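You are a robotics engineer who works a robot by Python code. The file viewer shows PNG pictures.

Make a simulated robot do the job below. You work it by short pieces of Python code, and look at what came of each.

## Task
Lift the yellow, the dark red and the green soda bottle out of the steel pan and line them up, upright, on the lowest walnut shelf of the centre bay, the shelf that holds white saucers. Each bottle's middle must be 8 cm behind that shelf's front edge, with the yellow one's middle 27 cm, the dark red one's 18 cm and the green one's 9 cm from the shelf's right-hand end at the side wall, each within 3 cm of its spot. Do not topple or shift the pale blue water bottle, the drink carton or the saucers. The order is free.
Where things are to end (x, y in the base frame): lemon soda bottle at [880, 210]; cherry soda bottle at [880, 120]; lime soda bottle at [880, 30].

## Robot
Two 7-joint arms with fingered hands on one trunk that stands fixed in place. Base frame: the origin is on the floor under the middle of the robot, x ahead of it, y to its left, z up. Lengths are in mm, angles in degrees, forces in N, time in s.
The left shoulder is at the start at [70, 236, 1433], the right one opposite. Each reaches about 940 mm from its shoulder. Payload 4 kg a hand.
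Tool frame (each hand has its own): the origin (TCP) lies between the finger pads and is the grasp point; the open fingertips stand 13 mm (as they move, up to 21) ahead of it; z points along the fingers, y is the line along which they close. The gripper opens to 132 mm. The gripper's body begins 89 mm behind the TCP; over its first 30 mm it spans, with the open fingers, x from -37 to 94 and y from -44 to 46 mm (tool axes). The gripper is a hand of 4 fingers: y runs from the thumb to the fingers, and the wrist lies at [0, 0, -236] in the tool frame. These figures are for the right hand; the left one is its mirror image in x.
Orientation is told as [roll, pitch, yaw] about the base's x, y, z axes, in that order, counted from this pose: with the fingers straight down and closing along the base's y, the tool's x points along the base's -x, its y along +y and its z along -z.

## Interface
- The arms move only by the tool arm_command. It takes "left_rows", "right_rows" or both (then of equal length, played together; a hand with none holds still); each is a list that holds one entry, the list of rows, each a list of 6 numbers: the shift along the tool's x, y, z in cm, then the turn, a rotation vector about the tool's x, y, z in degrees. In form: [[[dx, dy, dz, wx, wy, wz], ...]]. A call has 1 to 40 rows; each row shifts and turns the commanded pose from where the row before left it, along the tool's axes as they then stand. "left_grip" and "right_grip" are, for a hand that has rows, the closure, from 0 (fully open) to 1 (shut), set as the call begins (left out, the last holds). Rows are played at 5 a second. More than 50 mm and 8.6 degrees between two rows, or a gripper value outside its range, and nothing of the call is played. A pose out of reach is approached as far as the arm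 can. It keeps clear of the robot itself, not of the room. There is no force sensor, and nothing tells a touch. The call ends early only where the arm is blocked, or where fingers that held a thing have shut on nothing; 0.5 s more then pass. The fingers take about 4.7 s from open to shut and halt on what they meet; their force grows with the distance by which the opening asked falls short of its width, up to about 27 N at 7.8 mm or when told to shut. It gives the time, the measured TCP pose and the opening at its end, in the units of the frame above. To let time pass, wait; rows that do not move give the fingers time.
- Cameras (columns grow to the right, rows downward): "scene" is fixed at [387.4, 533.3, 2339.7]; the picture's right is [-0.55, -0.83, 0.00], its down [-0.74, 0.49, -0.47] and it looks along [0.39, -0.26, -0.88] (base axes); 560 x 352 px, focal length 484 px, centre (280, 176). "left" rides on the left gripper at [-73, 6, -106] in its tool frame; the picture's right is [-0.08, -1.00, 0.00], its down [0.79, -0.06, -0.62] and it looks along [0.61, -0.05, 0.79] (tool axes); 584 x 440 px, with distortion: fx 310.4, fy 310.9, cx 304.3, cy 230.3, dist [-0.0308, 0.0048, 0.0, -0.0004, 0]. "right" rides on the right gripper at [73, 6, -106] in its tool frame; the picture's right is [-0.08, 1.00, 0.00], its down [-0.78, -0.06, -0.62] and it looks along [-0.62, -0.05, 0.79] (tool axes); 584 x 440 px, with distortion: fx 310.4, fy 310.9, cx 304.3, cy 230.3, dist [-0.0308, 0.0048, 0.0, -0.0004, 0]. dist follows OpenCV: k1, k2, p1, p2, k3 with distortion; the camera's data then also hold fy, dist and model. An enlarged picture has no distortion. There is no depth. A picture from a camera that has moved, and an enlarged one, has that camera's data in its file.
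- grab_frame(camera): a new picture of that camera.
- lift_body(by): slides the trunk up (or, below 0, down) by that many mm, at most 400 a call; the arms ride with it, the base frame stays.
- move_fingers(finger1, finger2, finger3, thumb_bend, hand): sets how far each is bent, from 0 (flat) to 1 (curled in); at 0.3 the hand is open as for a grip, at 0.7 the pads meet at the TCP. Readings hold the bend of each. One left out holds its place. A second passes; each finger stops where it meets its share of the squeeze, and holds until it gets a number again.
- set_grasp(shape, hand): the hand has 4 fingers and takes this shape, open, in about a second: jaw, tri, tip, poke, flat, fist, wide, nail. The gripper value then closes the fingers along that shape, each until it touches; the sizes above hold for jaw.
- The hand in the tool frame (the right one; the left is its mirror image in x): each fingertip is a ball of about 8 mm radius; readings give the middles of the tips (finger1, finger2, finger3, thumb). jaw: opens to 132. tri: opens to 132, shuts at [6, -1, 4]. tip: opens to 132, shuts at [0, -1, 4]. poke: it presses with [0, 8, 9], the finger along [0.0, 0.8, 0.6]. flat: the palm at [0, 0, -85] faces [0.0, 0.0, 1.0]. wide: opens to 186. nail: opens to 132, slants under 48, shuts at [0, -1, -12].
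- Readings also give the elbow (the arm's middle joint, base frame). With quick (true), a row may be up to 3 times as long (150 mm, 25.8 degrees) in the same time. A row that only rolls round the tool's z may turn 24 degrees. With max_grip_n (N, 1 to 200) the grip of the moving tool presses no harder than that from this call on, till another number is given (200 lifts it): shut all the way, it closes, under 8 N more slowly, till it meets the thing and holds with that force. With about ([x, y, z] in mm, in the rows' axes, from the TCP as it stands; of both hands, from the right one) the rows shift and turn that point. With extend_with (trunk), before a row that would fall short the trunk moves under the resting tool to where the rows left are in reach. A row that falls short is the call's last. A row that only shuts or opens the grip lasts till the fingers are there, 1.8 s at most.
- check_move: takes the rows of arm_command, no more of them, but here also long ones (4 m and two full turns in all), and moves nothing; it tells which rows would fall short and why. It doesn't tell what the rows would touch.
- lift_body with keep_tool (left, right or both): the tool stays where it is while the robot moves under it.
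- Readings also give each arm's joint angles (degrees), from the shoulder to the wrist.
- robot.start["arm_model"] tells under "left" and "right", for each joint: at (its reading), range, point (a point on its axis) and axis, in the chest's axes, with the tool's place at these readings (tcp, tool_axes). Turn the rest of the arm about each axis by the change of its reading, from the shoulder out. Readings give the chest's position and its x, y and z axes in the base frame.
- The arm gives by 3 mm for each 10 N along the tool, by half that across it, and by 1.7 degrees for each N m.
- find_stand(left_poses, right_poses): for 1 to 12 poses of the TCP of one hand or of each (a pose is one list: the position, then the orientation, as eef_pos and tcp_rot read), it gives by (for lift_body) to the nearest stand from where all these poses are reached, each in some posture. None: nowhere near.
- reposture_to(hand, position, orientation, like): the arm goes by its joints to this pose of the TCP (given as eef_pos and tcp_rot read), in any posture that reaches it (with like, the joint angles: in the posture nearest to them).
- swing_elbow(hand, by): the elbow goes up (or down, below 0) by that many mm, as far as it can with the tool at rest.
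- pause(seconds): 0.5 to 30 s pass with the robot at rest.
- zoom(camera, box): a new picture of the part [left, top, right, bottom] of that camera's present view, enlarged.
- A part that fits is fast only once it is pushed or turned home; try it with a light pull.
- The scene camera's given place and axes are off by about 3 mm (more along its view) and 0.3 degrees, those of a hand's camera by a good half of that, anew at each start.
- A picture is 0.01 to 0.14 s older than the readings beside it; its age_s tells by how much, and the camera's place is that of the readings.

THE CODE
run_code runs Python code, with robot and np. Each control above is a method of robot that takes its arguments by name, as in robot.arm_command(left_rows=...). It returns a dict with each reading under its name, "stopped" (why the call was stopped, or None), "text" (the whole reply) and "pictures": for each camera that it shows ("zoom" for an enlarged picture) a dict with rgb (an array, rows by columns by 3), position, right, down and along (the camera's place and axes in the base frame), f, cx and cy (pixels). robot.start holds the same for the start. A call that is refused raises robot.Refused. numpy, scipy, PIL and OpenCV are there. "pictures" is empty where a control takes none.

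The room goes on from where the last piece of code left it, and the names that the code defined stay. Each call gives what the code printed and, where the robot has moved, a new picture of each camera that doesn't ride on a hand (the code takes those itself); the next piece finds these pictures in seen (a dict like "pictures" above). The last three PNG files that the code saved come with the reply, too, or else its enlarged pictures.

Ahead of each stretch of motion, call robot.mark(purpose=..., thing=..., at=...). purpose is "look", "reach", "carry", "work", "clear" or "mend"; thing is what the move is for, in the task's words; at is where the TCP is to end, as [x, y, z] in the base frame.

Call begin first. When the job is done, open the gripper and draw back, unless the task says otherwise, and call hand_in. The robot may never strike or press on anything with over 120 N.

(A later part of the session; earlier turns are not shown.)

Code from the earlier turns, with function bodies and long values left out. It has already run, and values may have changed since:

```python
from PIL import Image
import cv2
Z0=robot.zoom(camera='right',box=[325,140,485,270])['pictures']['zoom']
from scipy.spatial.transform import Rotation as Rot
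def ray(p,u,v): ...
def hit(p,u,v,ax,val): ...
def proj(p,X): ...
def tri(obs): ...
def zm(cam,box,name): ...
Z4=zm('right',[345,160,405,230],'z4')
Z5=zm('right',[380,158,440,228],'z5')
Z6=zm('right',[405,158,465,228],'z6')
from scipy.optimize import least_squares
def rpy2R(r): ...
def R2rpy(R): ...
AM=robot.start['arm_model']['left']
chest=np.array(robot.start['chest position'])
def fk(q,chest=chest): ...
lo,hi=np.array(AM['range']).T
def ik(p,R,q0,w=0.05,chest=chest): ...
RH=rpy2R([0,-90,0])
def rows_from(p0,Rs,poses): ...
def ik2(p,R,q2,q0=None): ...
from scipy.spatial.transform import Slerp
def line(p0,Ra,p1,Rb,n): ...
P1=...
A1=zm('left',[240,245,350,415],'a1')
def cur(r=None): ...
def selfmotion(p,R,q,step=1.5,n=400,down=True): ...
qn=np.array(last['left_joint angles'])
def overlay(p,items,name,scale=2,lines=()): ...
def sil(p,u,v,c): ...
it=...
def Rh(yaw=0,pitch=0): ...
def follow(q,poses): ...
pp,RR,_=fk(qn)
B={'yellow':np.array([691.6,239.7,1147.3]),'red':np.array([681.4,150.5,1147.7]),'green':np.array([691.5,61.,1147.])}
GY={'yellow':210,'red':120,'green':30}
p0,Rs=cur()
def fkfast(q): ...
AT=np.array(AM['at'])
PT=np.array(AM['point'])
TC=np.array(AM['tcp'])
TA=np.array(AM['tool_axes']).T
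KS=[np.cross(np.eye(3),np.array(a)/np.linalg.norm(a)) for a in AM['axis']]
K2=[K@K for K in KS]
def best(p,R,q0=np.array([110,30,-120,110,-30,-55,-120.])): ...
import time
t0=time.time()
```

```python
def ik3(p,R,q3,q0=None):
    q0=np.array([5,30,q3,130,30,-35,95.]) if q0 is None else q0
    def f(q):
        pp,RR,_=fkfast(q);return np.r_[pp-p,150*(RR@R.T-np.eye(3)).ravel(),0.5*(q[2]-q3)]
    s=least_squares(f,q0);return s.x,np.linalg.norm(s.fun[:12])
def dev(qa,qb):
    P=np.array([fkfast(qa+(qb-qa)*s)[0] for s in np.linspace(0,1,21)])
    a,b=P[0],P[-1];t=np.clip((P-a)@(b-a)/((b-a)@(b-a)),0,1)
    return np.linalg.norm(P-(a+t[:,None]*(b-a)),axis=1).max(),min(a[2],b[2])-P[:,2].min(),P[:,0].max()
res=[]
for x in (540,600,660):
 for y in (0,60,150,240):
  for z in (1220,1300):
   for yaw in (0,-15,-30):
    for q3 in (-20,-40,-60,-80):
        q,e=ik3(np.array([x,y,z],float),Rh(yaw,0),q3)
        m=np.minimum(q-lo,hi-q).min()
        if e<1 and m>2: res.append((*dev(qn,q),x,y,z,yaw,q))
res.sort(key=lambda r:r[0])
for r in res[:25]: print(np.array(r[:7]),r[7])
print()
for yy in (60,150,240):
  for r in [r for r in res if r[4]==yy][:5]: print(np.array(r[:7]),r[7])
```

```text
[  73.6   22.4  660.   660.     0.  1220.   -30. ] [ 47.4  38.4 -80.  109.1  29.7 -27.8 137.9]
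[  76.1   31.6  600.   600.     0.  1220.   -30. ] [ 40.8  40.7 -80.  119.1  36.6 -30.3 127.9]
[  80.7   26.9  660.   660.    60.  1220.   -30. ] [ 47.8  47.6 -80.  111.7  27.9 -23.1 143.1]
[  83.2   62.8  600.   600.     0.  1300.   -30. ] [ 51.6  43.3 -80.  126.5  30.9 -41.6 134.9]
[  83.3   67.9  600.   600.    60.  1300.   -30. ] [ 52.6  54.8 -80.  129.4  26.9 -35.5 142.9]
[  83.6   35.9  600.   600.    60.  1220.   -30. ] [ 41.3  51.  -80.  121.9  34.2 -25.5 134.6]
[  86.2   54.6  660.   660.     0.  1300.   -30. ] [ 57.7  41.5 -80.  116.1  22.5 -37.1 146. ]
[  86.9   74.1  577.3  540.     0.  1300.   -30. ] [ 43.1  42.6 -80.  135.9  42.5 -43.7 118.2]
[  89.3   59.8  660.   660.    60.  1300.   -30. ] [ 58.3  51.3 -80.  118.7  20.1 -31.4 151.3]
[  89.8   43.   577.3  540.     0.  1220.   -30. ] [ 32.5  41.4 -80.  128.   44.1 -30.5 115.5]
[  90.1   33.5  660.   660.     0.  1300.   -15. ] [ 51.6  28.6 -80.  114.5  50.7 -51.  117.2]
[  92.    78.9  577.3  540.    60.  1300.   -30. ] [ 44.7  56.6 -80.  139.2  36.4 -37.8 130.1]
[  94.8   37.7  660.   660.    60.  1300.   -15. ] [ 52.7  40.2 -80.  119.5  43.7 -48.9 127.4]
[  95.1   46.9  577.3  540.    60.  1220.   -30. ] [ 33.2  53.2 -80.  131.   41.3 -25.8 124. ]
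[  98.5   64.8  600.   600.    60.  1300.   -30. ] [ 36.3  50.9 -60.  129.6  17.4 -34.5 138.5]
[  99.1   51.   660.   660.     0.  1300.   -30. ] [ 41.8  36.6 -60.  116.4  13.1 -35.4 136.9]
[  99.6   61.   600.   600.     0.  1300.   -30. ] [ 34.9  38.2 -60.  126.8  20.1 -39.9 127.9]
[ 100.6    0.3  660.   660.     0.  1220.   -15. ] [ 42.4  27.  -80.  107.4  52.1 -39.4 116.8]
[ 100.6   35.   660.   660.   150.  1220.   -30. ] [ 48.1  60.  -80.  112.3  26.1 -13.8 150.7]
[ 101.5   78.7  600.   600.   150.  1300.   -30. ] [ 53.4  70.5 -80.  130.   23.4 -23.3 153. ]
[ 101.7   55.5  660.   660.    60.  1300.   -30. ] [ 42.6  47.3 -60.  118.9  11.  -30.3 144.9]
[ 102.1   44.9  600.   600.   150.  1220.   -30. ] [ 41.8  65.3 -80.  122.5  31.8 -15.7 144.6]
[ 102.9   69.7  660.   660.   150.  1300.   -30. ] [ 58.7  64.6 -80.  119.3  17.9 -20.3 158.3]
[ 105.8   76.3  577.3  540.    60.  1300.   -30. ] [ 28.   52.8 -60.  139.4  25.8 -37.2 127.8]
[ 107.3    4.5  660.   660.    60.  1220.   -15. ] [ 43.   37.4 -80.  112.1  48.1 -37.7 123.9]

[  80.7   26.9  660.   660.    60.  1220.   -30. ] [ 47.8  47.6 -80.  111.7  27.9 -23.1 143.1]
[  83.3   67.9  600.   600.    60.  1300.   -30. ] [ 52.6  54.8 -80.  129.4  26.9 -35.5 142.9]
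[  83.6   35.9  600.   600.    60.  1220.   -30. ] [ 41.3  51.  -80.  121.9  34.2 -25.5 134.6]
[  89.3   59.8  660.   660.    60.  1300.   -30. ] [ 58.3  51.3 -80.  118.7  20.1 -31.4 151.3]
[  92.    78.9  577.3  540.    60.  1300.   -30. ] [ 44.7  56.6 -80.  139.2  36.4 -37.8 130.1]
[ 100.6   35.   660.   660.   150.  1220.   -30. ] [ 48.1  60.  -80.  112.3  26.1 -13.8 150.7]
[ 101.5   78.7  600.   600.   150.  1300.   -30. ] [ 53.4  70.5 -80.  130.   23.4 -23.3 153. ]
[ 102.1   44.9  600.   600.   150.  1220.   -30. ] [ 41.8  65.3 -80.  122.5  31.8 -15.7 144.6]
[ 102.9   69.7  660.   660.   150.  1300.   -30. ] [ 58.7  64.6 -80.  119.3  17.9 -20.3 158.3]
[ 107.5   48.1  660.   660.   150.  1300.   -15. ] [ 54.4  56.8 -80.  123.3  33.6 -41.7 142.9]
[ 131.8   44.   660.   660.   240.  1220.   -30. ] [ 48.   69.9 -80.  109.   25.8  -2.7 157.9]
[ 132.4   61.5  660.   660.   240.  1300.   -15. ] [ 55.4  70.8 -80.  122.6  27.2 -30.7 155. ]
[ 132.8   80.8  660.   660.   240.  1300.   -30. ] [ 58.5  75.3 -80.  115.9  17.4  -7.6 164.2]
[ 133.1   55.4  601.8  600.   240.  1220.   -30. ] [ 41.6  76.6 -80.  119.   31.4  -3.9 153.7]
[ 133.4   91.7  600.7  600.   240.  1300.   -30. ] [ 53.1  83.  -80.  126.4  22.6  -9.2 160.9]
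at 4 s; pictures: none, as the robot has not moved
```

```python
# finger joints in the tool frame, from the left picture
pc,Rc=cur()
def tool_hit(p,u,v,xt,pc,Rc):
    o,d=ray(p,u,v);o=Rc.T@(o-pc);d=Rc.T@d;return o+d*(xt-o[0])/d[0]
print(tool_hit(P1,68,210,-35,pc,Rc),tool_hit(P1,92,153,-33,pc,Rc),tool_hit(P1,487,288,-13,pc,Rc),tool_hit(P1,488,230,-11,pc,Rc),tool_hit(P1,27,220,-35,pc,Rc))
print('pan rim',[hit(Z0,u,v,2,1040) for u,v in [(100,79),(470,53),(64,130),(65,320),(100,355),(508,80)]])
HP=np.array([[x,y,z] for x in (-40,0,40) for y in (-85,0,85) for z in (13,-40,-85)]+[[-94,y,z] for y in (-25,35) for z in (-89,-130)]+[[x,y,-236] for x in (-55,55) for y in (-55,55)])
def boxd(P,l,h): return np.linalg.norm(np.maximum(0,np.maximum(np.array(l)-P,P-np.array(h))),axis=1).min()
def clear(qa,qb):
    m=1e9
    for s in np.linspace(0,1,31):
        p,R,_=fkfast(qa+(qb-qa)*s);P=HP@R.T+p
        m=min(m,boxd(P,[510,-900,0],[1100,900,945]),boxd(P,[610,-15,0],[860,320,1045]),boxd(P,[655,30,0],[820,272,1150]),boxd(P,[820,-900,0],[1100,900,2000]),boxd(P,[660,-300,0],[860,-70,1100]))
    return m
res=[]
for x in (560,580,600):
 for y in (240,270):
  for z in (1160,1180,1200,1220):
   for yaw in (-20,-30):
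    for q3 in (-60,-70,-80,-90):
        q,e=ik3(np.array([x,y,z],float),Rh(yaw,0),q3)
        m=np.minimum(q-lo,hi-q).min()
        if e<1 and m>8:
            dv=dev(qn,q)
            if dv[0]<180 and dv[1]<42: res.append((*dv,clear(qn,q),x,y,z,yaw,q))
res.sort(key=lambda r:-r[3])
for r in res[:40]: print(np.array(r[:8]),r[8])
```

```text
[-35.   47.7 -59.1] [-33.   59.  -30.4] [-13.  -48.1 -53. ] [-11.  -63.4 -24. ] [-35.   52.9 -62.8]
pan rim [array([ 593.6,   13.7, 1040. ]), array([ 593.9,  272.6, 1040. ]), array([ 632.5,  -12.4, 1040. ]), array([ 812.6,  -13.2, 1040. ]), array([ 853.9,   16.7, 1040. ]), array([ 617. ,  304.4, 1040. ])]
[ 168.1   38.7  577.3   51.5  560.   240.  1200.   -20. ] [ 13.7  72.8 -60.  127.1  40.6 -13.4 138.8]
[ 159.9   41.7  577.3   51.5  560.   240.  1200.   -20. ] [ 22.1  74.  -70.  126.9  43.5 -13.9 139.6]
[ 160.2   40.3  600.6   45.4  600.   240.  1220.   -20. ] [ 21.9  71.2 -60.  123.7  33.7 -16.2 143.9]
[ 174.7   40.1  584.3   43.6  580.   270.  1200.   -20. ] [ 16.4  75.3 -60.  122.7  38.2 -10.6 145.2]
[ 172.8   27.9  577.5   41.7  560.   240.  1180.   -20. ] [ 12.   70.7 -60.  124.5  41.2 -11.2 137.8]
[ 163.3   31.3  577.7   41.4  560.   240.  1180.   -20. ] [ 20.2  71.9 -70.  124.3  44.4 -11.9 138.8]
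[ 154.6   34.1  578.    41.1  560.   240.  1180.   -20. ] [ 28.6  72.6 -80.  124.1  47.4 -12.5 139.7]
[ 146.9   36.6  578.2   40.9  560.   240.  1180.   -20. ] [ 37.1  72.9 -90.  123.9  50.2 -13.1 140.5]
[ 173.2   36.8  578.2   38.5  560.   270.  1180.   -20. ] [ 19.9  75.9 -70.  122.7  44.6  -8.7 143.3]
[ 165.5   39.3  578.4   38.2  560.   270.  1180.   -20. ] [ 28.5  76.5 -80.  122.5  47.   -9.2 144. ]
[ 157.9   41.3  578.6   37.9  560.   270.  1180.   -20. ] [ 37.2  76.7 -90.  122.4  49.3  -9.8 144.7]
[ 140.2   41.9  582.3   37.7  580.   240.  1200.   -20. ] [ 42.1  73.3 -90.  123.8  46.3 -15.7 143.6]
[ 148.1   39.9  582.2   37.6  580.   240.  1200.   -20. ] [ 33.6  73.  -80.  124.   43.6 -15.1 142.7]
[ 156.6   37.4  582.1   37.5  580.   240.  1200.   -20. ] [ 25.1  72.3 -70.  124.1  40.8 -14.5 141.8]
[ 166.    34.3  582.    37.4  580.   240.  1200.   -20. ] [ 16.9  71.1 -60.  124.3  37.6 -13.9 140.7]
[ 173.4   35.6  602.9   37.2  600.   270.  1200.   -20. ] [ 19.5  73.3 -60.  119.8  35.2 -10.7 146.7]
[ 164.6   38.4  603.2   37.   600.   270.  1200.   -20. ] [ 27.8  74.4 -70.  119.6  38.  -11.3 147.8]
[ 156.1   40.7  603.4   36.7  600.   270.  1200.   -20. ] [ 36.2  75.  -80.  119.5  40.6 -11.9 148.8]
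[ 177.7   17.   578.1   34.1  560.   240.  1160.   -20. ] [ 10.5  68.5 -60.  121.7  41.6  -9.  137. ]
[ 166.9   21.2  578.3   33.7  560.   240.  1160.   -20. ] [ 18.6  69.9 -70.  121.5  45.2  -9.8 138.2]
[ 157.2   24.6  578.5   33.4  560.   240.  1160.   -20. ] [ 26.8  70.6 -80.  121.2  48.5 -10.6 139.3]
[ 148.8   27.5  578.8   33.   560.   240.  1160.   -20. ] [ 35.1  70.9 -90.  121.   51.5 -11.4 140.2]
[ 136.1   38.2  601.7   30.4  600.   240.  1200.   -20. ] [ 44.6  71.6 -90.  120.8  44.  -16.1 146. ]
[ 176.6   26.8  578.7   30.3  560.   270.  1160.   -20. ] [ 18.3  73.7 -70.  119.9  45.4  -6.8 142.6]
[ 144.8   36.   601.6   30.   600.   240.  1200.   -20. ] [ 36.3  71.4 -80.  121.   41.1 -15.4 144.9]
[ 154.3   33.2  601.4   29.8  600.   240.  1200.   -20. ] [ 28.   70.6 -70.  121.2  38.1 -14.8 143.8]
[ 164.8   30.   601.3   29.7  600.   240.  1200.   -20. ] [ 19.9  69.3 -60.  121.3  34.8 -14.1 142.5]
[ 168.1   29.6  579.    29.7  560.   270.  1160.   -20. ] [ 26.7  74.3 -80.  119.7  48.2  -7.5 143.5]
[ 155.3   38.9  578.7   29.5  560.   240.  1180.   -30. ] [ 14.9  75.3 -60.  120.4  33.5   0.3 146.3]
[ 159.8   32.   579.2   29.2  560.   270.  1160.   -20. ] [ 35.2  74.5 -90.  119.5  50.8  -8.2 144.4]
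[ 147.5   41.6  578.9   29.2  560.   240.  1180.   -30. ] [ 23.3  76.2 -70.  120.2  36.3  -0.1 147.2]
[ 179.1   29.6  585.8   27.9  580.   270.  1180.   -20. ] [ 14.7  73.1 -60.  120.1  39.   -8.6 144. ]
[ 170.2   32.8  586.    27.2  580.   270.  1180.   -20. ] [ 23.   74.2 -70.  120.   41.9  -9.2 145.1]
[ 161.8   35.3  586.2   26.8  580.   270.  1180.   -20. ] [ 31.4  74.8 -80.  119.8  44.5  -9.8 146. ]
[ 153.4   37.4  586.5   26.7  580.   270.  1180.   -20. ] [ 39.9  75.  -90.  119.6  47.  -10.4 146.9]
[ 160.2   27.4  583.    26.1  580.   240.  1180.   -20. ] [ 23.2  70.4 -70.  121.5  41.8 -12.4 140.8]
[ 150.6   30.5  583.3   26.1  580.   240.  1180.   -20. ] [ 31.5  71.1 -80.  121.3  44.9 -13.1 141.9]
[ 142.2   33.   583.6   25.7  580.   240.  1180.   -20. ] [ 39.8  71.4 -90.  121.1  47.9 -13.9 143. ]
[ 170.8   23.6  582.9   25.7  580.   240.  1180.   -20. ] [ 15.1  69.  -60.  121.7  38.4 -11.7 139.6]
[ 167.8   28.7  604.7   25.4  600.   270.  1180.   -20. ] [ 25.9  72.4 -70.  117.1  39.3  -9.5 146.8]
at 4 s; pictures: none, as the robot has not moved
```

```python
def unwind(pe,yaw,q3,n=26):
    qe,e=ik3(np.array(pe,float),Rh(yaw,0),q3)
    pa,Ra,_=fkfast(qn);q=qn.copy();poses=[];Q=[]
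    for s in np.linspace(0,1,n+1)[1:]:
        u=0.6*s+0.4*(3*s*s-2*s**3)
        ql=qn+(qe-qn)*u;pt=p0+(np.array(pe)-p0)*u
        def f(x):
            qq=ql.copy();qq[[0,1,3]]=x;return fkfast(qq)[0]-pt
        x=least_squares(f,q[[0,1,3]]).x;q=ql.copy();q[[0,1,3]]=x
        poses.append((pt,Rot.from_matrix(fkfast(q)[1]).as_matrix()));Q.append(q)
    poses[-1]=(np.array(pe,float),Rh(yaw,0))
    return poses,Q
p0,Rs=cur()
for pe,yaw,q3 in (([580,262,1170],-12,-50),([580,262,1170],-12,-30),([580,275,1170],-20,-60)):
    poses,Q=unwind(pe,yaw,q3)
    for (p,R),q in list(zip(poses,Q))[::3]+[(poses[-1],Q[-1])]: print(p,R[:,2]*10,q)
    R=Rh(yaw,0);g=np.array([692,240,1115.])
    more=[(g,R)]+line(g,R,[730,235,1515],Rh(-5,0),6)+line([730,235,1515],Rh(-5,0),[900,210,1490],RH,3)
    rows=rows_from(p0,Rs,poses+more)
    print(max(np.linalg.norm(r[3:]) for r in rows),robot.check_move(left_rows=[rows])['text'])
```

```text
[ 581.9  223.9 1373.6] [10.   0.2 -0.3] [ 123.3   48.  -124.1  142.6  -70.   -81.5  -78. ]
[ 581.7  227.5 1354.2] [ 9.9  0.3 -1.3] [ 118.    55.8 -117.   142.6  -59.3  -75.3  -57.9]
[ 581.5  232.  1330.2] [ 9.7  0.  -2.4] [ 108.8   65.  -108.3  142.1  -46.2  -67.5  -33.1]
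[ 581.2  237.1 1303.1] [ 9.4 -0.7 -3.2] [ 95.1  73.4 -98.4 140.9 -31.3 -58.8  -5. ]
[ 581.   242.4 1274.4] [ 9.2 -1.6 -3.5] [ 77.3  79.3 -88.  138.9 -15.6 -49.5  24.7]
[ 580.7  247.8 1245.7] [ 9.1 -2.4 -3.3] [ 57.4  82.  -77.6 136.1   0.1 -40.3  54.3]
[ 580.4  252.9 1218.6] [ 9.2 -2.9 -2.6] [ 37.6  81.3 -67.7 132.4  15.  -31.5  82.4]
[ 580.2  257.4 1194.6] [ 9.4 -3.  -1.6] [ 20.3  76.7 -59.  128.   28.1 -23.7 107.3]
[ 580.   261.  1175.2] [ 9.7 -2.4 -0.4] [  7.7  67.5 -51.9 123.4  38.8 -17.5 127.4]
[ 580.  262. 1170.] [ 9.8 -2.1 -0. ] [  4.8  63.7 -50.  121.9  41.6 -15.8 132.7]
16.486326740025206 every row is in reach
left fingertips at the last pose, as now bent (base frame): [[903.0, 283.0, 1514.0], [903.0, 283.0, 1491.0], [903.0, 283.0, 1468.0], [902.0, 133.0, 1491.0]]
[ 581.9  223.9 1373.6] [10.   0.2 -0.3] [ 123.    48.2 -123.6  142.6  -70.3  -81.5  -78.1]
[ 581.7  227.5 1354.2] [ 9.9  0.3 -1.3] [ 116.2   56.4 -114.7  142.6  -60.7  -75.   -58.5]
[ 581.5  232.  1330.2] [ 9.7  0.  -2.5] [ 105.3   65.4 -103.6  142.1  -48.9  -67.   -34.1]
[ 581.2  237.1 1303.1] [ 9.4 -0.7 -3.3] [ 89.7  73.4 -91.2 140.8 -35.5 -57.9  -6.6]
[ 581.   242.4 1274.4] [ 9.2 -1.6 -3.7] [ 70.1  78.9 -78.  138.7 -21.4 -48.4  22.5]
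[ 580.7  247.8 1245.7] [ 9.  -2.5 -3.6] [ 48.4  81.8 -64.8 135.8  -7.3 -38.8  51.5]
[ 580.4  252.9 1218.6] [ 9.  -3.1 -3. ] [ 26.8  81.4 -52.4 132.2   6.  -29.8  79. ]
[ 580.2  257.4 1194.6] [ 9.2 -3.4 -2. ] [  7.8  76.3 -41.3 128.   17.9 -21.8 103.4]
[ 580.   261.  1175.2] [ 9.6 -2.7 -0.5] [ -5.8  62.5 -32.4 123.8  27.4 -15.3 123.1]
[ 580.  262. 1170.] [ 9.8 -2.1 -0. ] [ -8.7  55.4 -30.  122.5  30.  -13.6 128.4]
15.916576128677763 left hand would fall short: row 8, 9, 10, 11, 12, 13, 14, 15, 16, 17, 18, 19, 20, 21, 22, 23, 24, 25, 26, 27, 28, 29, 30, 31, 32, 33, 34, 35, 36 (row 8: the arm would meet the robot's body; short by 3.0 mm and 6.0 degrees; another posture of the arm reaches the last pose; with extend_with the robot looks for a place from which the rows are in reach)
left fingertips at the last pose, as now bent (base frame): [[903.0, 283.0, 1514.0], [903.0, 283.0, 1491.0], [903.0, 283.0, 1468.0], [903.0, 133.0, 1491.0]]
[ 581.9  224.2 1373.6] [10.   0.2 -0.3] [ 123.6   47.9 -124.4  142.6  -70.   -81.3  -77.8]
[ 581.7  229.  1354.2] [ 9.9  0.3 -1.4] [ 119.4   55.6 -118.2  142.7  -59.6  -74.2  -56.6]
[ 581.5  235.  1330.2] [ 9.7 -0.  -2.6] [ 111.7   65.3 -110.6  142.1  -46.7  -65.5  -30.4]
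[ 581.2  241.8 1303.1] [ 9.4 -0.8 -3.4] [  99.5   74.5 -102.1  140.6  -32.1  -55.6   -0.8]
[ 581.   248.9 1274.4] [ 9.1 -1.8 -3.6] [ 83.1  81.1 -93.  138.3 -16.7 -45.1  30.4]
[ 580.7  256.1 1245.7] [ 9.  -2.7 -3.4] [ 64.3  84.3 -83.9 134.9  -1.3 -34.7  61.7]
[ 580.4  262.9 1218.6] [ 9.  -3.4 -2.7] [ 45.6  84.4 -75.4 130.6  13.3 -24.8  91.2]
[ 580.2  268.9 1194.6] [ 9.1 -3.7 -1.6] [ 29.1  81.1 -67.8 125.5  26.2 -16.  117.4]
[ 580.   273.7 1175.2] [ 9.3 -3.6 -0.4] [ 16.9  75.  -61.6 120.2  36.6  -8.9 138.6]
[ 580.  275. 1170.] [ 9.4 -3.4 -0. ] [ 13.9  72.6 -60.  118.5  39.4  -7.  144.3]
17.010637597198304 every row is in reach
left fingertips at the last pose, as now bent (base frame): [[903.0, 283.0, 1514.0], [903.0, 283.0, 1491.0], [903.0, 283.0, 1468.0], [902.0, 133.0, 1491.0]]
at 4 s; pictures: scene
```

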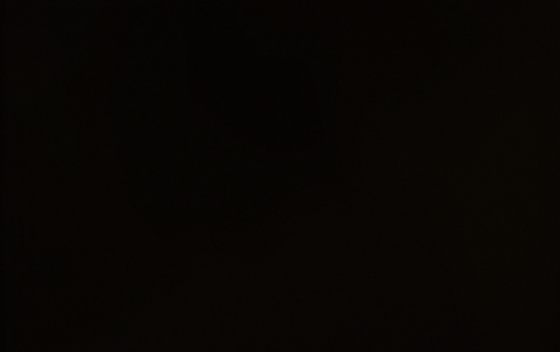

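```python
pe=[580,264,1160];yaw=-12
poses,Q=unwind(pe,yaw,-62,n=30)
R=Rh(yaw,0);g=np.array([692,240,1115.])
more=[(g,R)]+line(g,R,[730,235,1515],Rh(-5,0),6)+line([730,235,1515],Rh(-5,0),[900,210,1490],RH,3)
t=robot.check_move(left_rows=[rows_from(p0,Rs,poses+more)])['text'];print(t)
print('clear',min(min(boxd(HP@R_.T+p_,[590,-15,0],[860,320,1045]),boxd(HP@R_.T+p_,[655,30,0],[820,272,1150])) for p_,R_ in poses))
def brief(r):
    for k in ('stopped','time','left_eef_pos','left_width','left_bend','left_fingertips','left_joint angles','left_elbow','chest position'): print(k,r.get(k))
    print('axes',(cur(r)[1]*100).T.tolist() and np.round(cur(r)[1].T,3).tolist())
def snap(name):
    p=robot.grab_frame(camera='left')['pictures']['left']
    Image.fromarray(p['rgb']).resize((1168,880),Image.LANCZOS).save(name+'.png');return p
if t.startswith('every row'):
    robot.mark(purpose='reach',thing='yellow soda bottle',at=pe)
    last=robot.arm_command(left_rows=[rows_from(p0,Rs,poses)],left_grip=0.45,quick=True)
    CMD=poses[-1]
    brief(last);print(last['text'][:300]);P2=snap('l2')
```

```text
every row is in reach
left fingertips at the last pose, as now bent (base frame): [[903.0, 283.0, 1515.0], [903.0, 283.0, 1492.0], [903.0, 283.0, 1469.0], [903.0, 133.0, 1492.0]]
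clear 59.89765641750369
stopped None
time 12.0
left_eef_pos [578.3, 261.3, 1161.0]
left_width 72.6
left_bend [0.48, 0.48, 0.48, 0.48]
left_fingertips [[-22.6, 44.0, 4.7], [0.0, 44.4, 4.7], [23.8, 44.0, 5.2], [-0.3, -45.8, 4.4]]
left_joint angles [-14.1, -2.8, 21.7, 121.9, -34.8, -13.2, 102.0]
left_elbow [15.4, 229.2, 1085.7]
chest position [1.8, 0.6, 1432.4]
axes [[-0.0, 0.003, -1.0], [0.208, 0.978, 0.003], [0.978, -0.208, -0.001]]
time: 12.0
left_eef_pos: [578.3, 261.3, 1161.0]
left_tcp_rot: [73.1, -89.8, -85.1]
left_width: 72.6
left_shape: jaw
left_bend: [0.48, 0.48, 0.48, 0.48]
left_fingertips: [[-22.6, 44.0, 4.7], [0.0, 44.4, 4.7], [23.8, 44.0, 5.2], [-0.3, -45.8, 4.4]]
left_joint angles: [-14.1, -2.8, 21.7, 121.9, -34.8,
at 12 s; pictures: scene, l2.png
```

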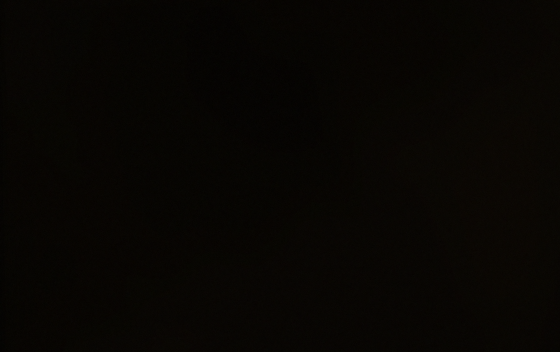

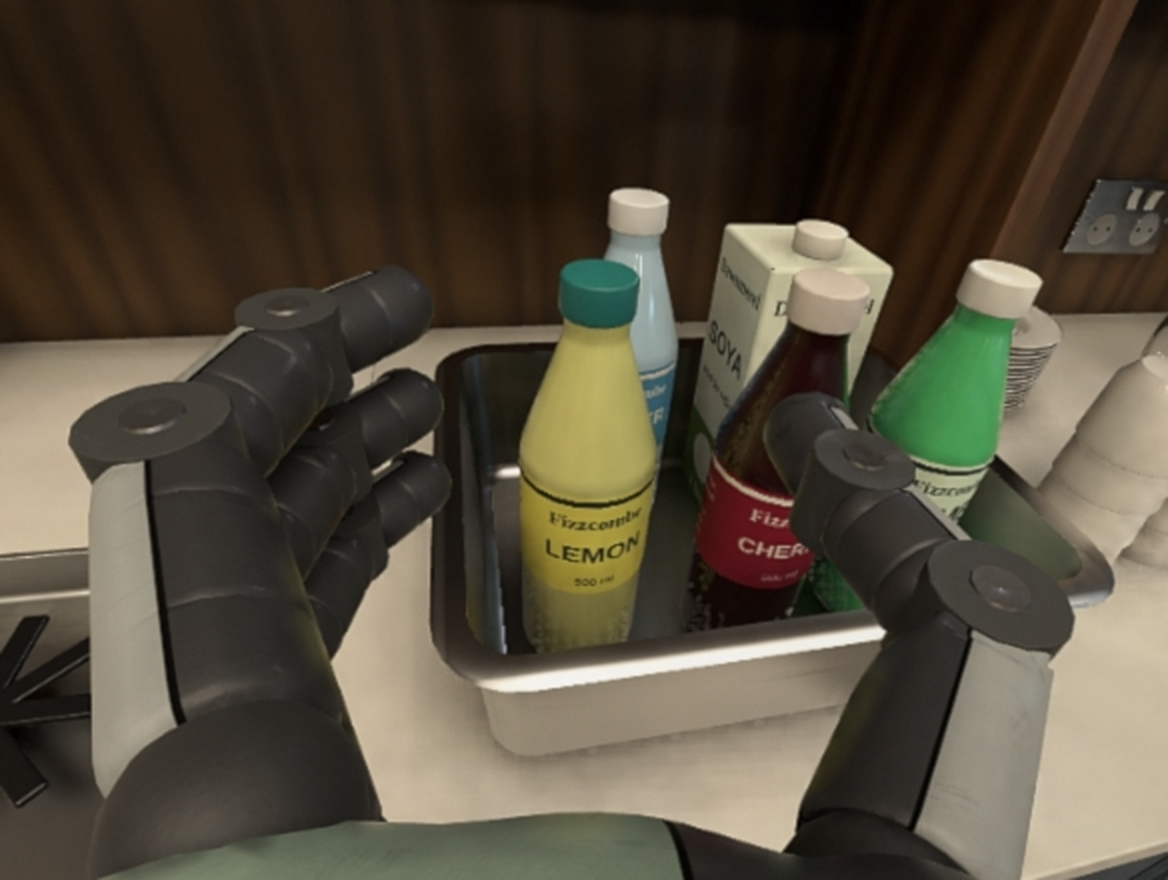

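```python
B1=zm('left',[255,88,355,178],'b1')
B2=zm('left',[380,105,530,185],'b2')
overlay(P2,it,'o1')
```

```text
at 12 s; pictures: b1.png, b2.png, o1.png
```

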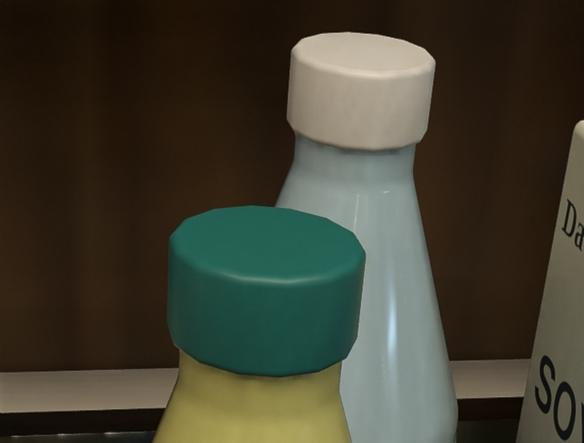

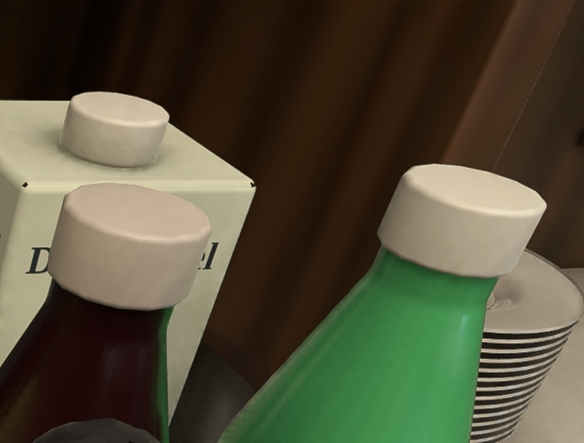

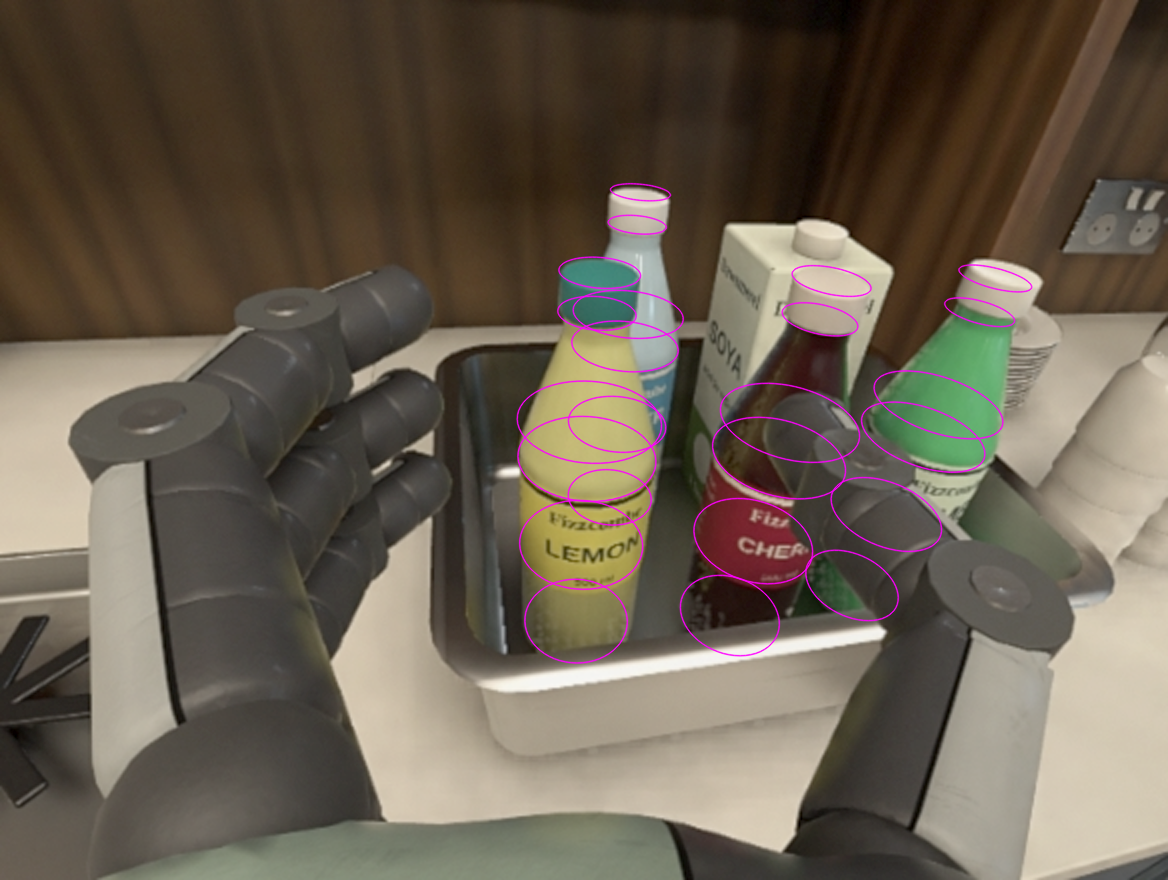

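```python
obs={'yellow':[(Z6,399,365),(A1,237,194),(B1,267,243)],'red':[(Z5,315,358),(A1,438,222),(B2,138,213)],'green':[(Z4,285,382),(B2,475,189)],'blue':[(Z0,367,372),(A1,325,43),(B1,363,52)],'carton':[(Z0,228,358),(A1,504,84),(B2,120,107)]}
for k,o in obs.items():
    X,e=tri(o);print(k,X,np.round(e,1),tri(o[-2:])[0]);B[k]=X
def smooth(pts,Rs_,step=30,n=None,blend=0):
    # polyline with rounded corners, eased in time
    pts=[np.array(p,float) for p in pts];D=[pts[0]]
    bl=blend if isinstance(blend,(list,tuple)) else [blend]*(len(pts)-2)
    for i in range(1,len(pts)-1):
        a,b,c=pts[i-1],pts[i],pts[i+1]
        u=b+(a-b)*min(0.5,bl[i-1]/np.linalg.norm(a-b));w=b+(c-b)*min(0.5,bl[i-1]/np.linalg.norm(c-b))
        D+=[(1-t)**2*u+2*t*(1-t)*b+t*t*w for t in np.linspace(0,1,20)]
    D=np.array(D+[pts[-1]]);S=np.r_[0,np.cumsum(np.linalg.norm(np.diff(D,axis=0),axis=1))]
    n=n or max(3,int(np.ceil(S[-1]/step*1.35)))
    v=np.minimum(1,np.minimum(np.arange(n)+0.6,n-0.4-np.arange(n))/(0.25*n));s=np.cumsum(v)/v.sum()
    sl=Slerp([0,1],Rot.from_matrix(Rs_))
    return [(np.array([np.interp(x*S[-1],S,D[:,k]) for k in range(3)]),sl(min(x,1)).as_matrix()) for x in s]
def go(poses,**kw):
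    global last,CMD
    last=robot.arm_command(left_rows=[rows_from(*CMD,poses)],**kw);CMD=poses[-1]
    brief(last);print('cmd',CMD[0])
R=Rh(-12,0);a=R[:,2]
g=B['yellow']+[0,0,-31]-2*a
robot.mark(purpose='reach',thing='yellow soda bottle',at=[float(v) for v in g])
go(smooth([CMD[0],g-55*a+[0,1.5,0],g+[0,1.5,0]],[CMD[1],R],step=20,blend=30))
P3=snap('l3')
```

```text
yellow [ 692.   239.7 1146.5] [0.6 0.2 0.5] [ 691.8  239.6 1146.2]
red [ 681.5  150.2 1146.8] [0.9 0.1 1. ] [ 681.6  149.8 1146.1]
green [ 691.4   60.  1146.9] [0.5 0.5] [ 691.4   60.  1146.9]
blue [ 791.1  199.6 1147.5] [1.3 0.6 0.8] [ 791.5  199.1 1146.6]
carton [ 778.9   99.7 1136.2] [1.3 1.  0.4] [ 777.4  100.2 1136.5]
stopped None
time 14.3
left_eef_pos [686.4, 238.6, 1116.5]
left_width 72.6
left_bend [0.48, 0.48, 0.48, 0.48]
left_fingertips [[-22.6, 44.0, 4.7], [0.0, 44.4, 4.7], [23.8, 44.0, 5.2], [-0.3, -45.8, 4.4]]
left_joint angles [1.2, -3.0, 16.0, 99.6, -28.5, -10.2, 91.7]
left_elbow [105.5, 226.6, 1085.5]
chest position [3.6, 0.4, 1434.0]
axes [[-0.001, 0.003, -1.0], [0.21, 0.978, 0.003], [0.978, -0.21, -0.002]]
cmd [ 690.   241.6 1115.5]
at 14 s; pictures: scene, l3.png
```

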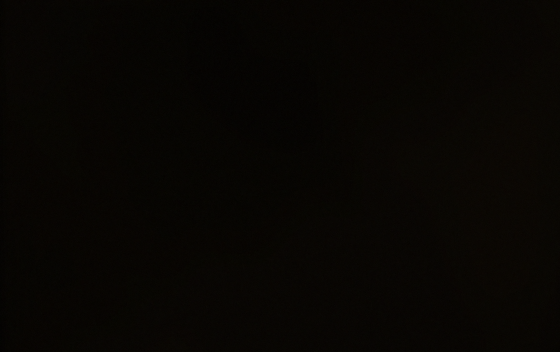

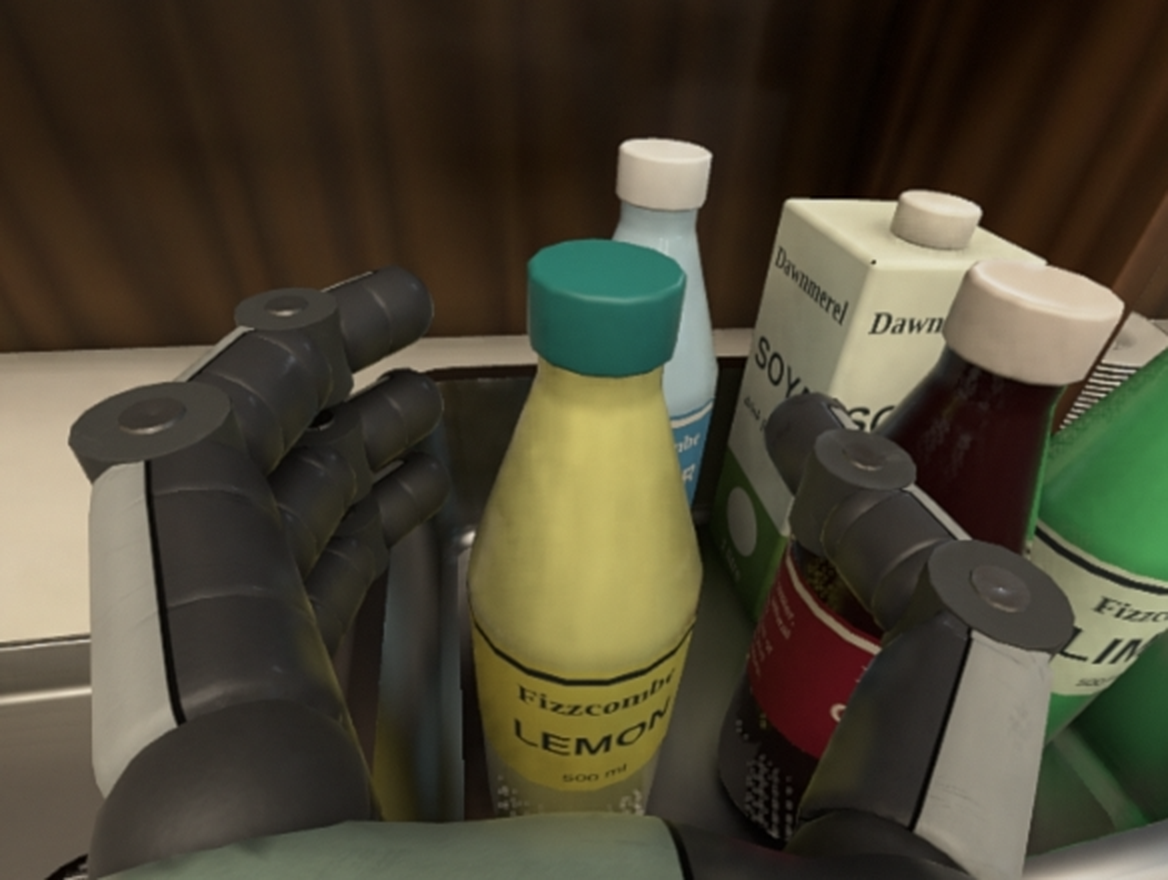

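```python
CMD=(CMD[0]+np.array([-1.9,-1.9,1.2]),CMD[1])
pc,Rc=cur()
C1=zm('left',[245,105,365,200],'c1')
def capfit(p,mask,X0,r=None,h=None):
    # fit a cylinder silhouette (support function) to the mask
    ys,xs=np.nonzero(mask);pts=np.c_[xs,ys]+0.5
    ang=np.linspace(0,2*np.pi,36,endpoint=False);N=np.c_[np.cos(ang),np.sin(ang)];sup=(pts@N.T).max(0)
    th=np.linspace(0,2*np.pi,90)
    def f(x):
        rr=r or x[3];hh=h or x[4]
        P=np.vstack([np.c_[x[0]+rr*np.cos(th),x[1]+rr*np.sin(th),x[2]-dz+0*th] for dz in (0,hh)])
        return (proj(p,P)@N.T).max(0)-sup
    return f
def teal(p):
    c=p['rgb'].astype(int);m=((c[...,1]>c[...,0]*1.5)&(c[...,2]>c[...,0]*1.35)&(c[...,1]>c[...,2])&(c[...,1]>30)&(c[...,2]>0.7*c[...,1])).astype(np.uint8)
    m=cv2.morphologyEx(m,cv2.MORPH_OPEN,np.ones((5,5)));n,l,st,_=cv2.connectedComponentsWithStats(m);return l==1+np.argmax(st[1:,4])
fs=[capfit(p,teal(p),None) for p in (A1,B1,C1)]
s=least_squares(lambda x:np.concatenate([f(x) for f in fs]),[692,240,1146,14.5,16]);print(s.x,np.abs(s.fun).mean())
CR,CH=s.x[3:]
for p in (A1,B1,C1):
    s=least_squares(capfit(p,teal(p),None,CR,CH),[692,240,1146]);print(s.x,np.abs(s.fun).mean())
print('in tool',Rc.T@(s.x-pc))
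print(2*proj(P3,np.array(last['left_fingertips'])@Rc.T+pc))
```

```text
[ 691.8  239.  1147.3   14.1   14.9] 2.5009183385667337
[ 691.9  239.2 1146.6] 0.4748071889568698
[ 690.7  239.4 1146.9] 1.059293244004003
[ 692.   238.9 1147.5] 2.0101850243526806
in tool [-31.    1.6   5.4]
[[379.5 294.3]
 [393.1 396.5]
 [409.  482.1]
 [816.3 424.4]]
at 14 s; pictures: c1.png
```

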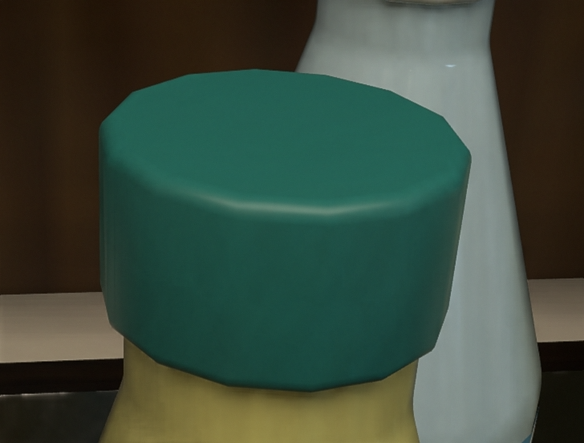

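```python
R=CMD[1]
pg=CMD[0]+R@np.array([0,1.8,3.0])
go(line(CMD[0],R,pg,R,2)+[(pg,R)]*7,left_grip=1.0,max_grip_n=24)
P4=snap('l4')
def inhand(maskf,box=[245,95,365,200]):
    z=robot.zoom(camera='left',box=box)['pictures']['zoom'];pc,Rc=cur()
    s=least_squares(capfit(z,maskf(z),None,CR,CH),pc+[3,0,31],loss='soft_l1',f_scale=2);print('cap',s.x,'tool',Rc.T@(s.x-pc),np.abs(s.fun).mean());return z,s.x
z,X=inhand(teal)
```

```text
stopped None
time 16.5
left_eef_pos [692.6, 241.1, 1116.7]
left_width 38.2
left_bend [0.63, 0.6, 0.57, 0.56]
left_fingertips [[-22.8, 18.7, 5.7], [0.0, 24.1, 5.2], [23.0, 28.6, 5.1], [0.3, -32.3, 3.8]]
left_joint angles [1.9, -2.7, 16.2, 98.9, -28.5, -10.2, 91.9]
left_elbow [113.3, 227.6, 1087.6]
chest position [3.7, 0.6, 1434.0]
axes [[-0.0, 0.002, -1.0], [0.208, 0.978, 0.002], [0.978, -0.208, -0.001]]
cmd [ 691.4  240.9 1116.7]
cap [ 689.9  240.2 1147.7] tool [-31.   -1.4  -2.5] 1.3430092712838633
at 16 s; pictures: scene, l4.png
```

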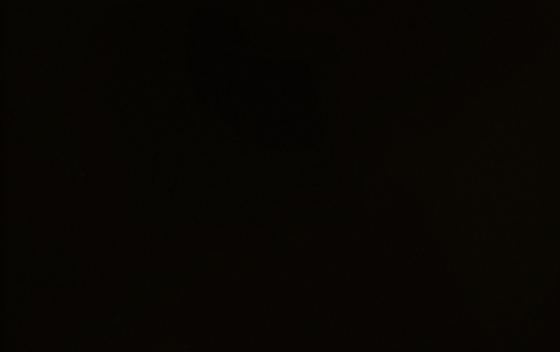

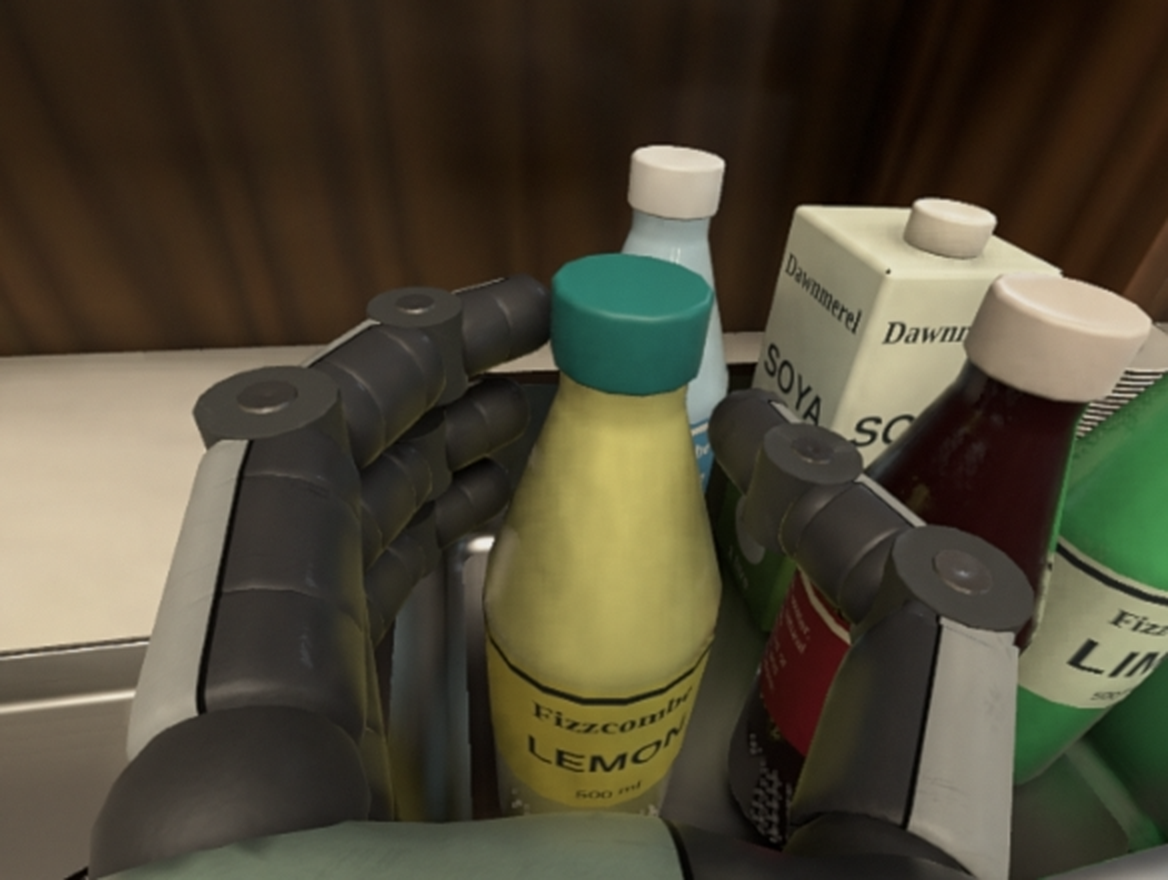

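```python
robot.mark(purpose='carry',thing='yellow soda bottle',at=[895,210,1492])
ZG={'yellow':last['left_eef_pos'][2]}
go(smooth([CMD[0],CMD[0]+[0,0,50]],[R,R],step=12))
P5=snap('l5');z,X=inhand(teal)
```

```text
stopped None
time 18.0
left_eef_pos [691.3, 241.5, 1167.9]
left_width 36.2
left_bend [0.64, 0.61, 0.58, 0.57]
left_fingertips [[-23.2, 17.8, 4.9], [-0.4, 23.4, 5.3], [22.9, 28.0, 4.9], [-0.1, -30.1, 3.0]]
left_joint angles [3.4, -2.5, 16.2, 105.8, -29.5, -17.6, 95.8]
left_elbow [119.1, 227.2, 1088.4]
chest position [4.8, 0.8, 1434.0]
axes [[-0.002, 0.003, -1.0], [0.206, 0.979, 0.003], [0.979, -0.206, -0.002]]
cmd [ 691.4  240.9 1166.7]
cap [ 690.6  240.3 1196.8] tool [-28.9  -1.2  -0.5] 1.4469885102060336
at 18 s; pictures: scene, l5.png
```

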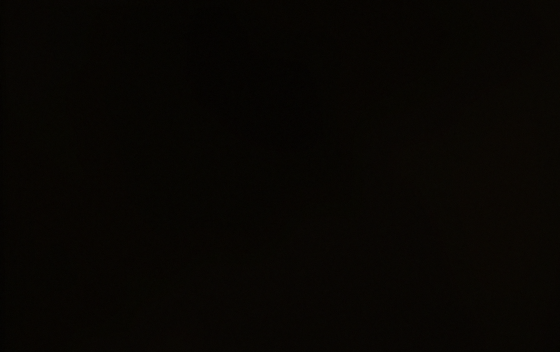

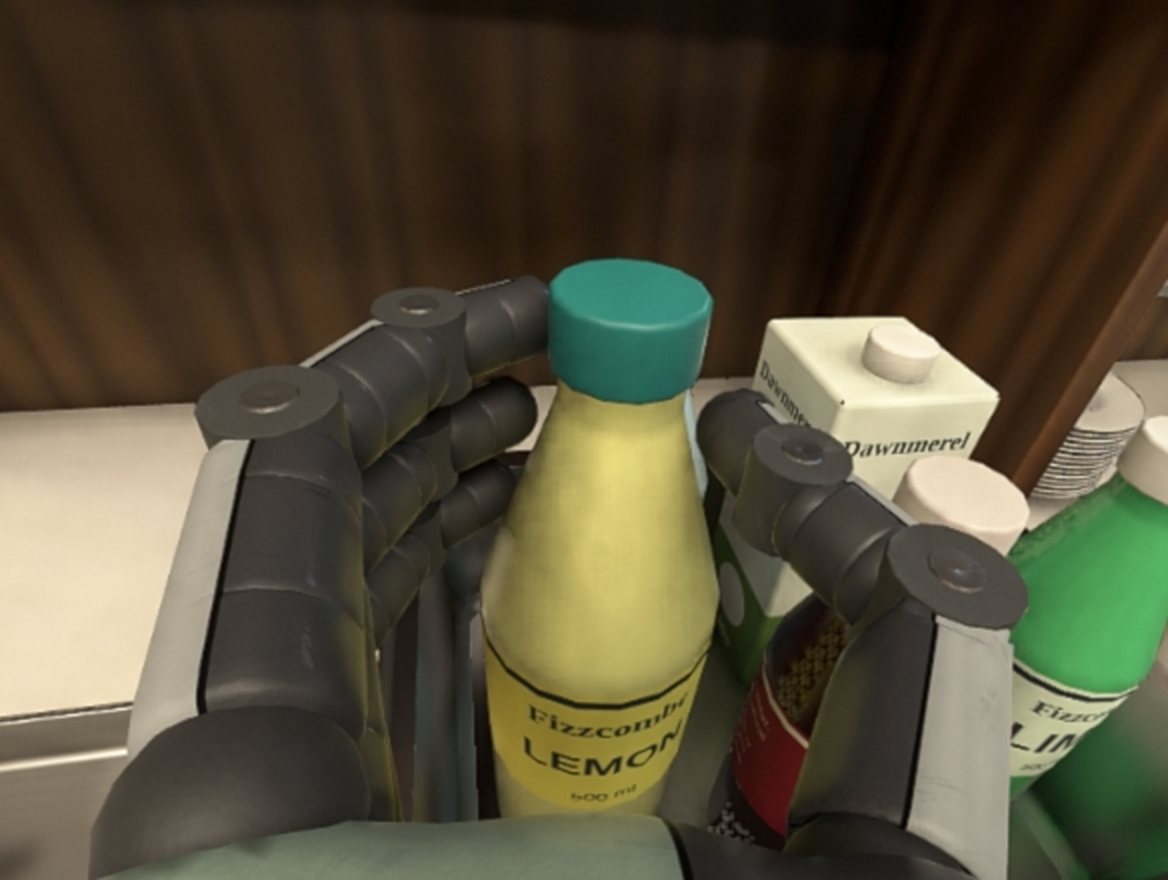

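```python
Rp=Rh(-6,0)
poses=smooth([CMD[0],[694,240,1340],[745,222,1525]],[CMD[1],Rp],step=34,blend=90)
more=line(poses[-1][0],Rp,[898,210,1515],Rp,5)+[(np.array([898,210,1490.]),Rp)]
t=robot.check_move(left_rows=[rows_from(*CMD,poses+more)])['text'];print(len(poses),t)
if t.startswith('every'):
    go(poses);P6=snap('l6');z,X=inhand(teal)
```

```text
15 every row is in reach
left fingertips at the last pose, as now bent (base frame): [[905.0, 228.0, 1513.0], [906.0, 233.0, 1490.0], [906.0, 238.0, 1467.0], [898.0, 181.0, 1490.0]]
stopped None
time 22.0
left_eef_pos [745.5, 223.7, 1525.6]
left_width 36.2
left_bend [0.64, 0.61, 0.58, 0.57]
left_fingertips [[-23.2, 17.8, 4.9], [-0.4, 23.4, 5.3], [22.9, 28.0, 4.9], [-0.1, -30.1, 3.0]]
left_joint angles [46.1, -1.5, 8.6, 111.7, -27.7, -66.2, 108.3]
left_elbow [342.0, 229.2, 1215.4]
chest position [4.9, -0.0, 1434.0]
axes [[-0.002, -0.001, -1.0], [0.106, 0.994, -0.001], [0.994, -0.106, -0.001]]
cmd [ 745.  222. 1525.]
cap [ 742.8  221.4 1554.5] tool [-28.9  -2.6  -2.5] 1.42397462896739
at 22 s; pictures: scene, l6.png
```

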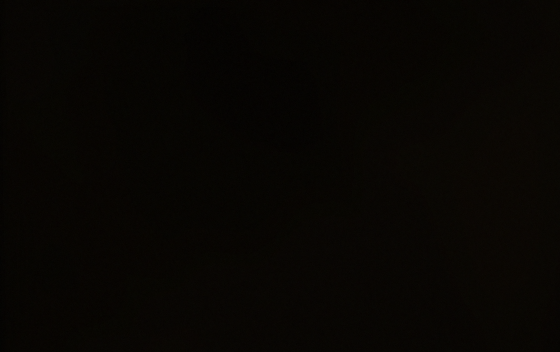

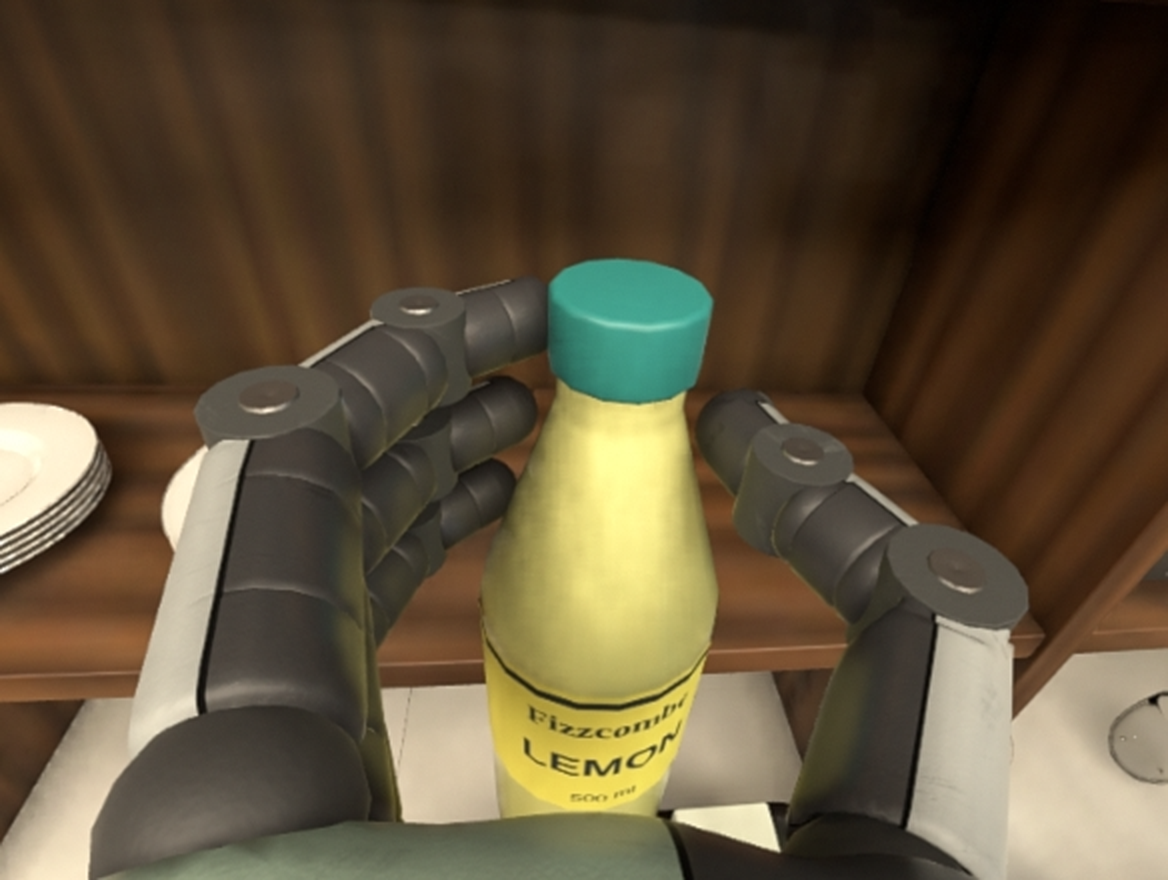

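```python
def zb(box,name,g=0.6):
    z=robot.zoom(camera='left',box=box)['pictures']['zoom'];Image.fromarray((255*(z['rgb']/255.)**g).astype(np.uint8)).save(name+'.png');return z
D1=zb([440,0,584,80],'d1',0.45)
D2=zb([490,290,570,360],'d2',0.7)
D3=zb([170,290,290,370],'d3',0.7)
for u in (0,150,300,450,540,583): print(u,hit(P6,u,0,0,828),hit(P6,u,0,0,1076))
```

```text
0 [ 828.   361.4 1585. ] [1076.   521.1 1568. ]
150 [ 828.   293.7 1588.9] [1076.   364.5 1577.1]
300 [ 828.   221.8 1593.9] [1076.   198.2 1588.5]
450 [ 828.   143.8 1600.5] [1076.    17.8 1603.7]
540 [ 828.    93.  1605.2] [1076.   -99.8 1614.7]
583 [ 828.    67.5 1607.7] [1076.  -158.8 1620.4]
at 22 s; pictures: d1.png, d2.png, d3.png
```

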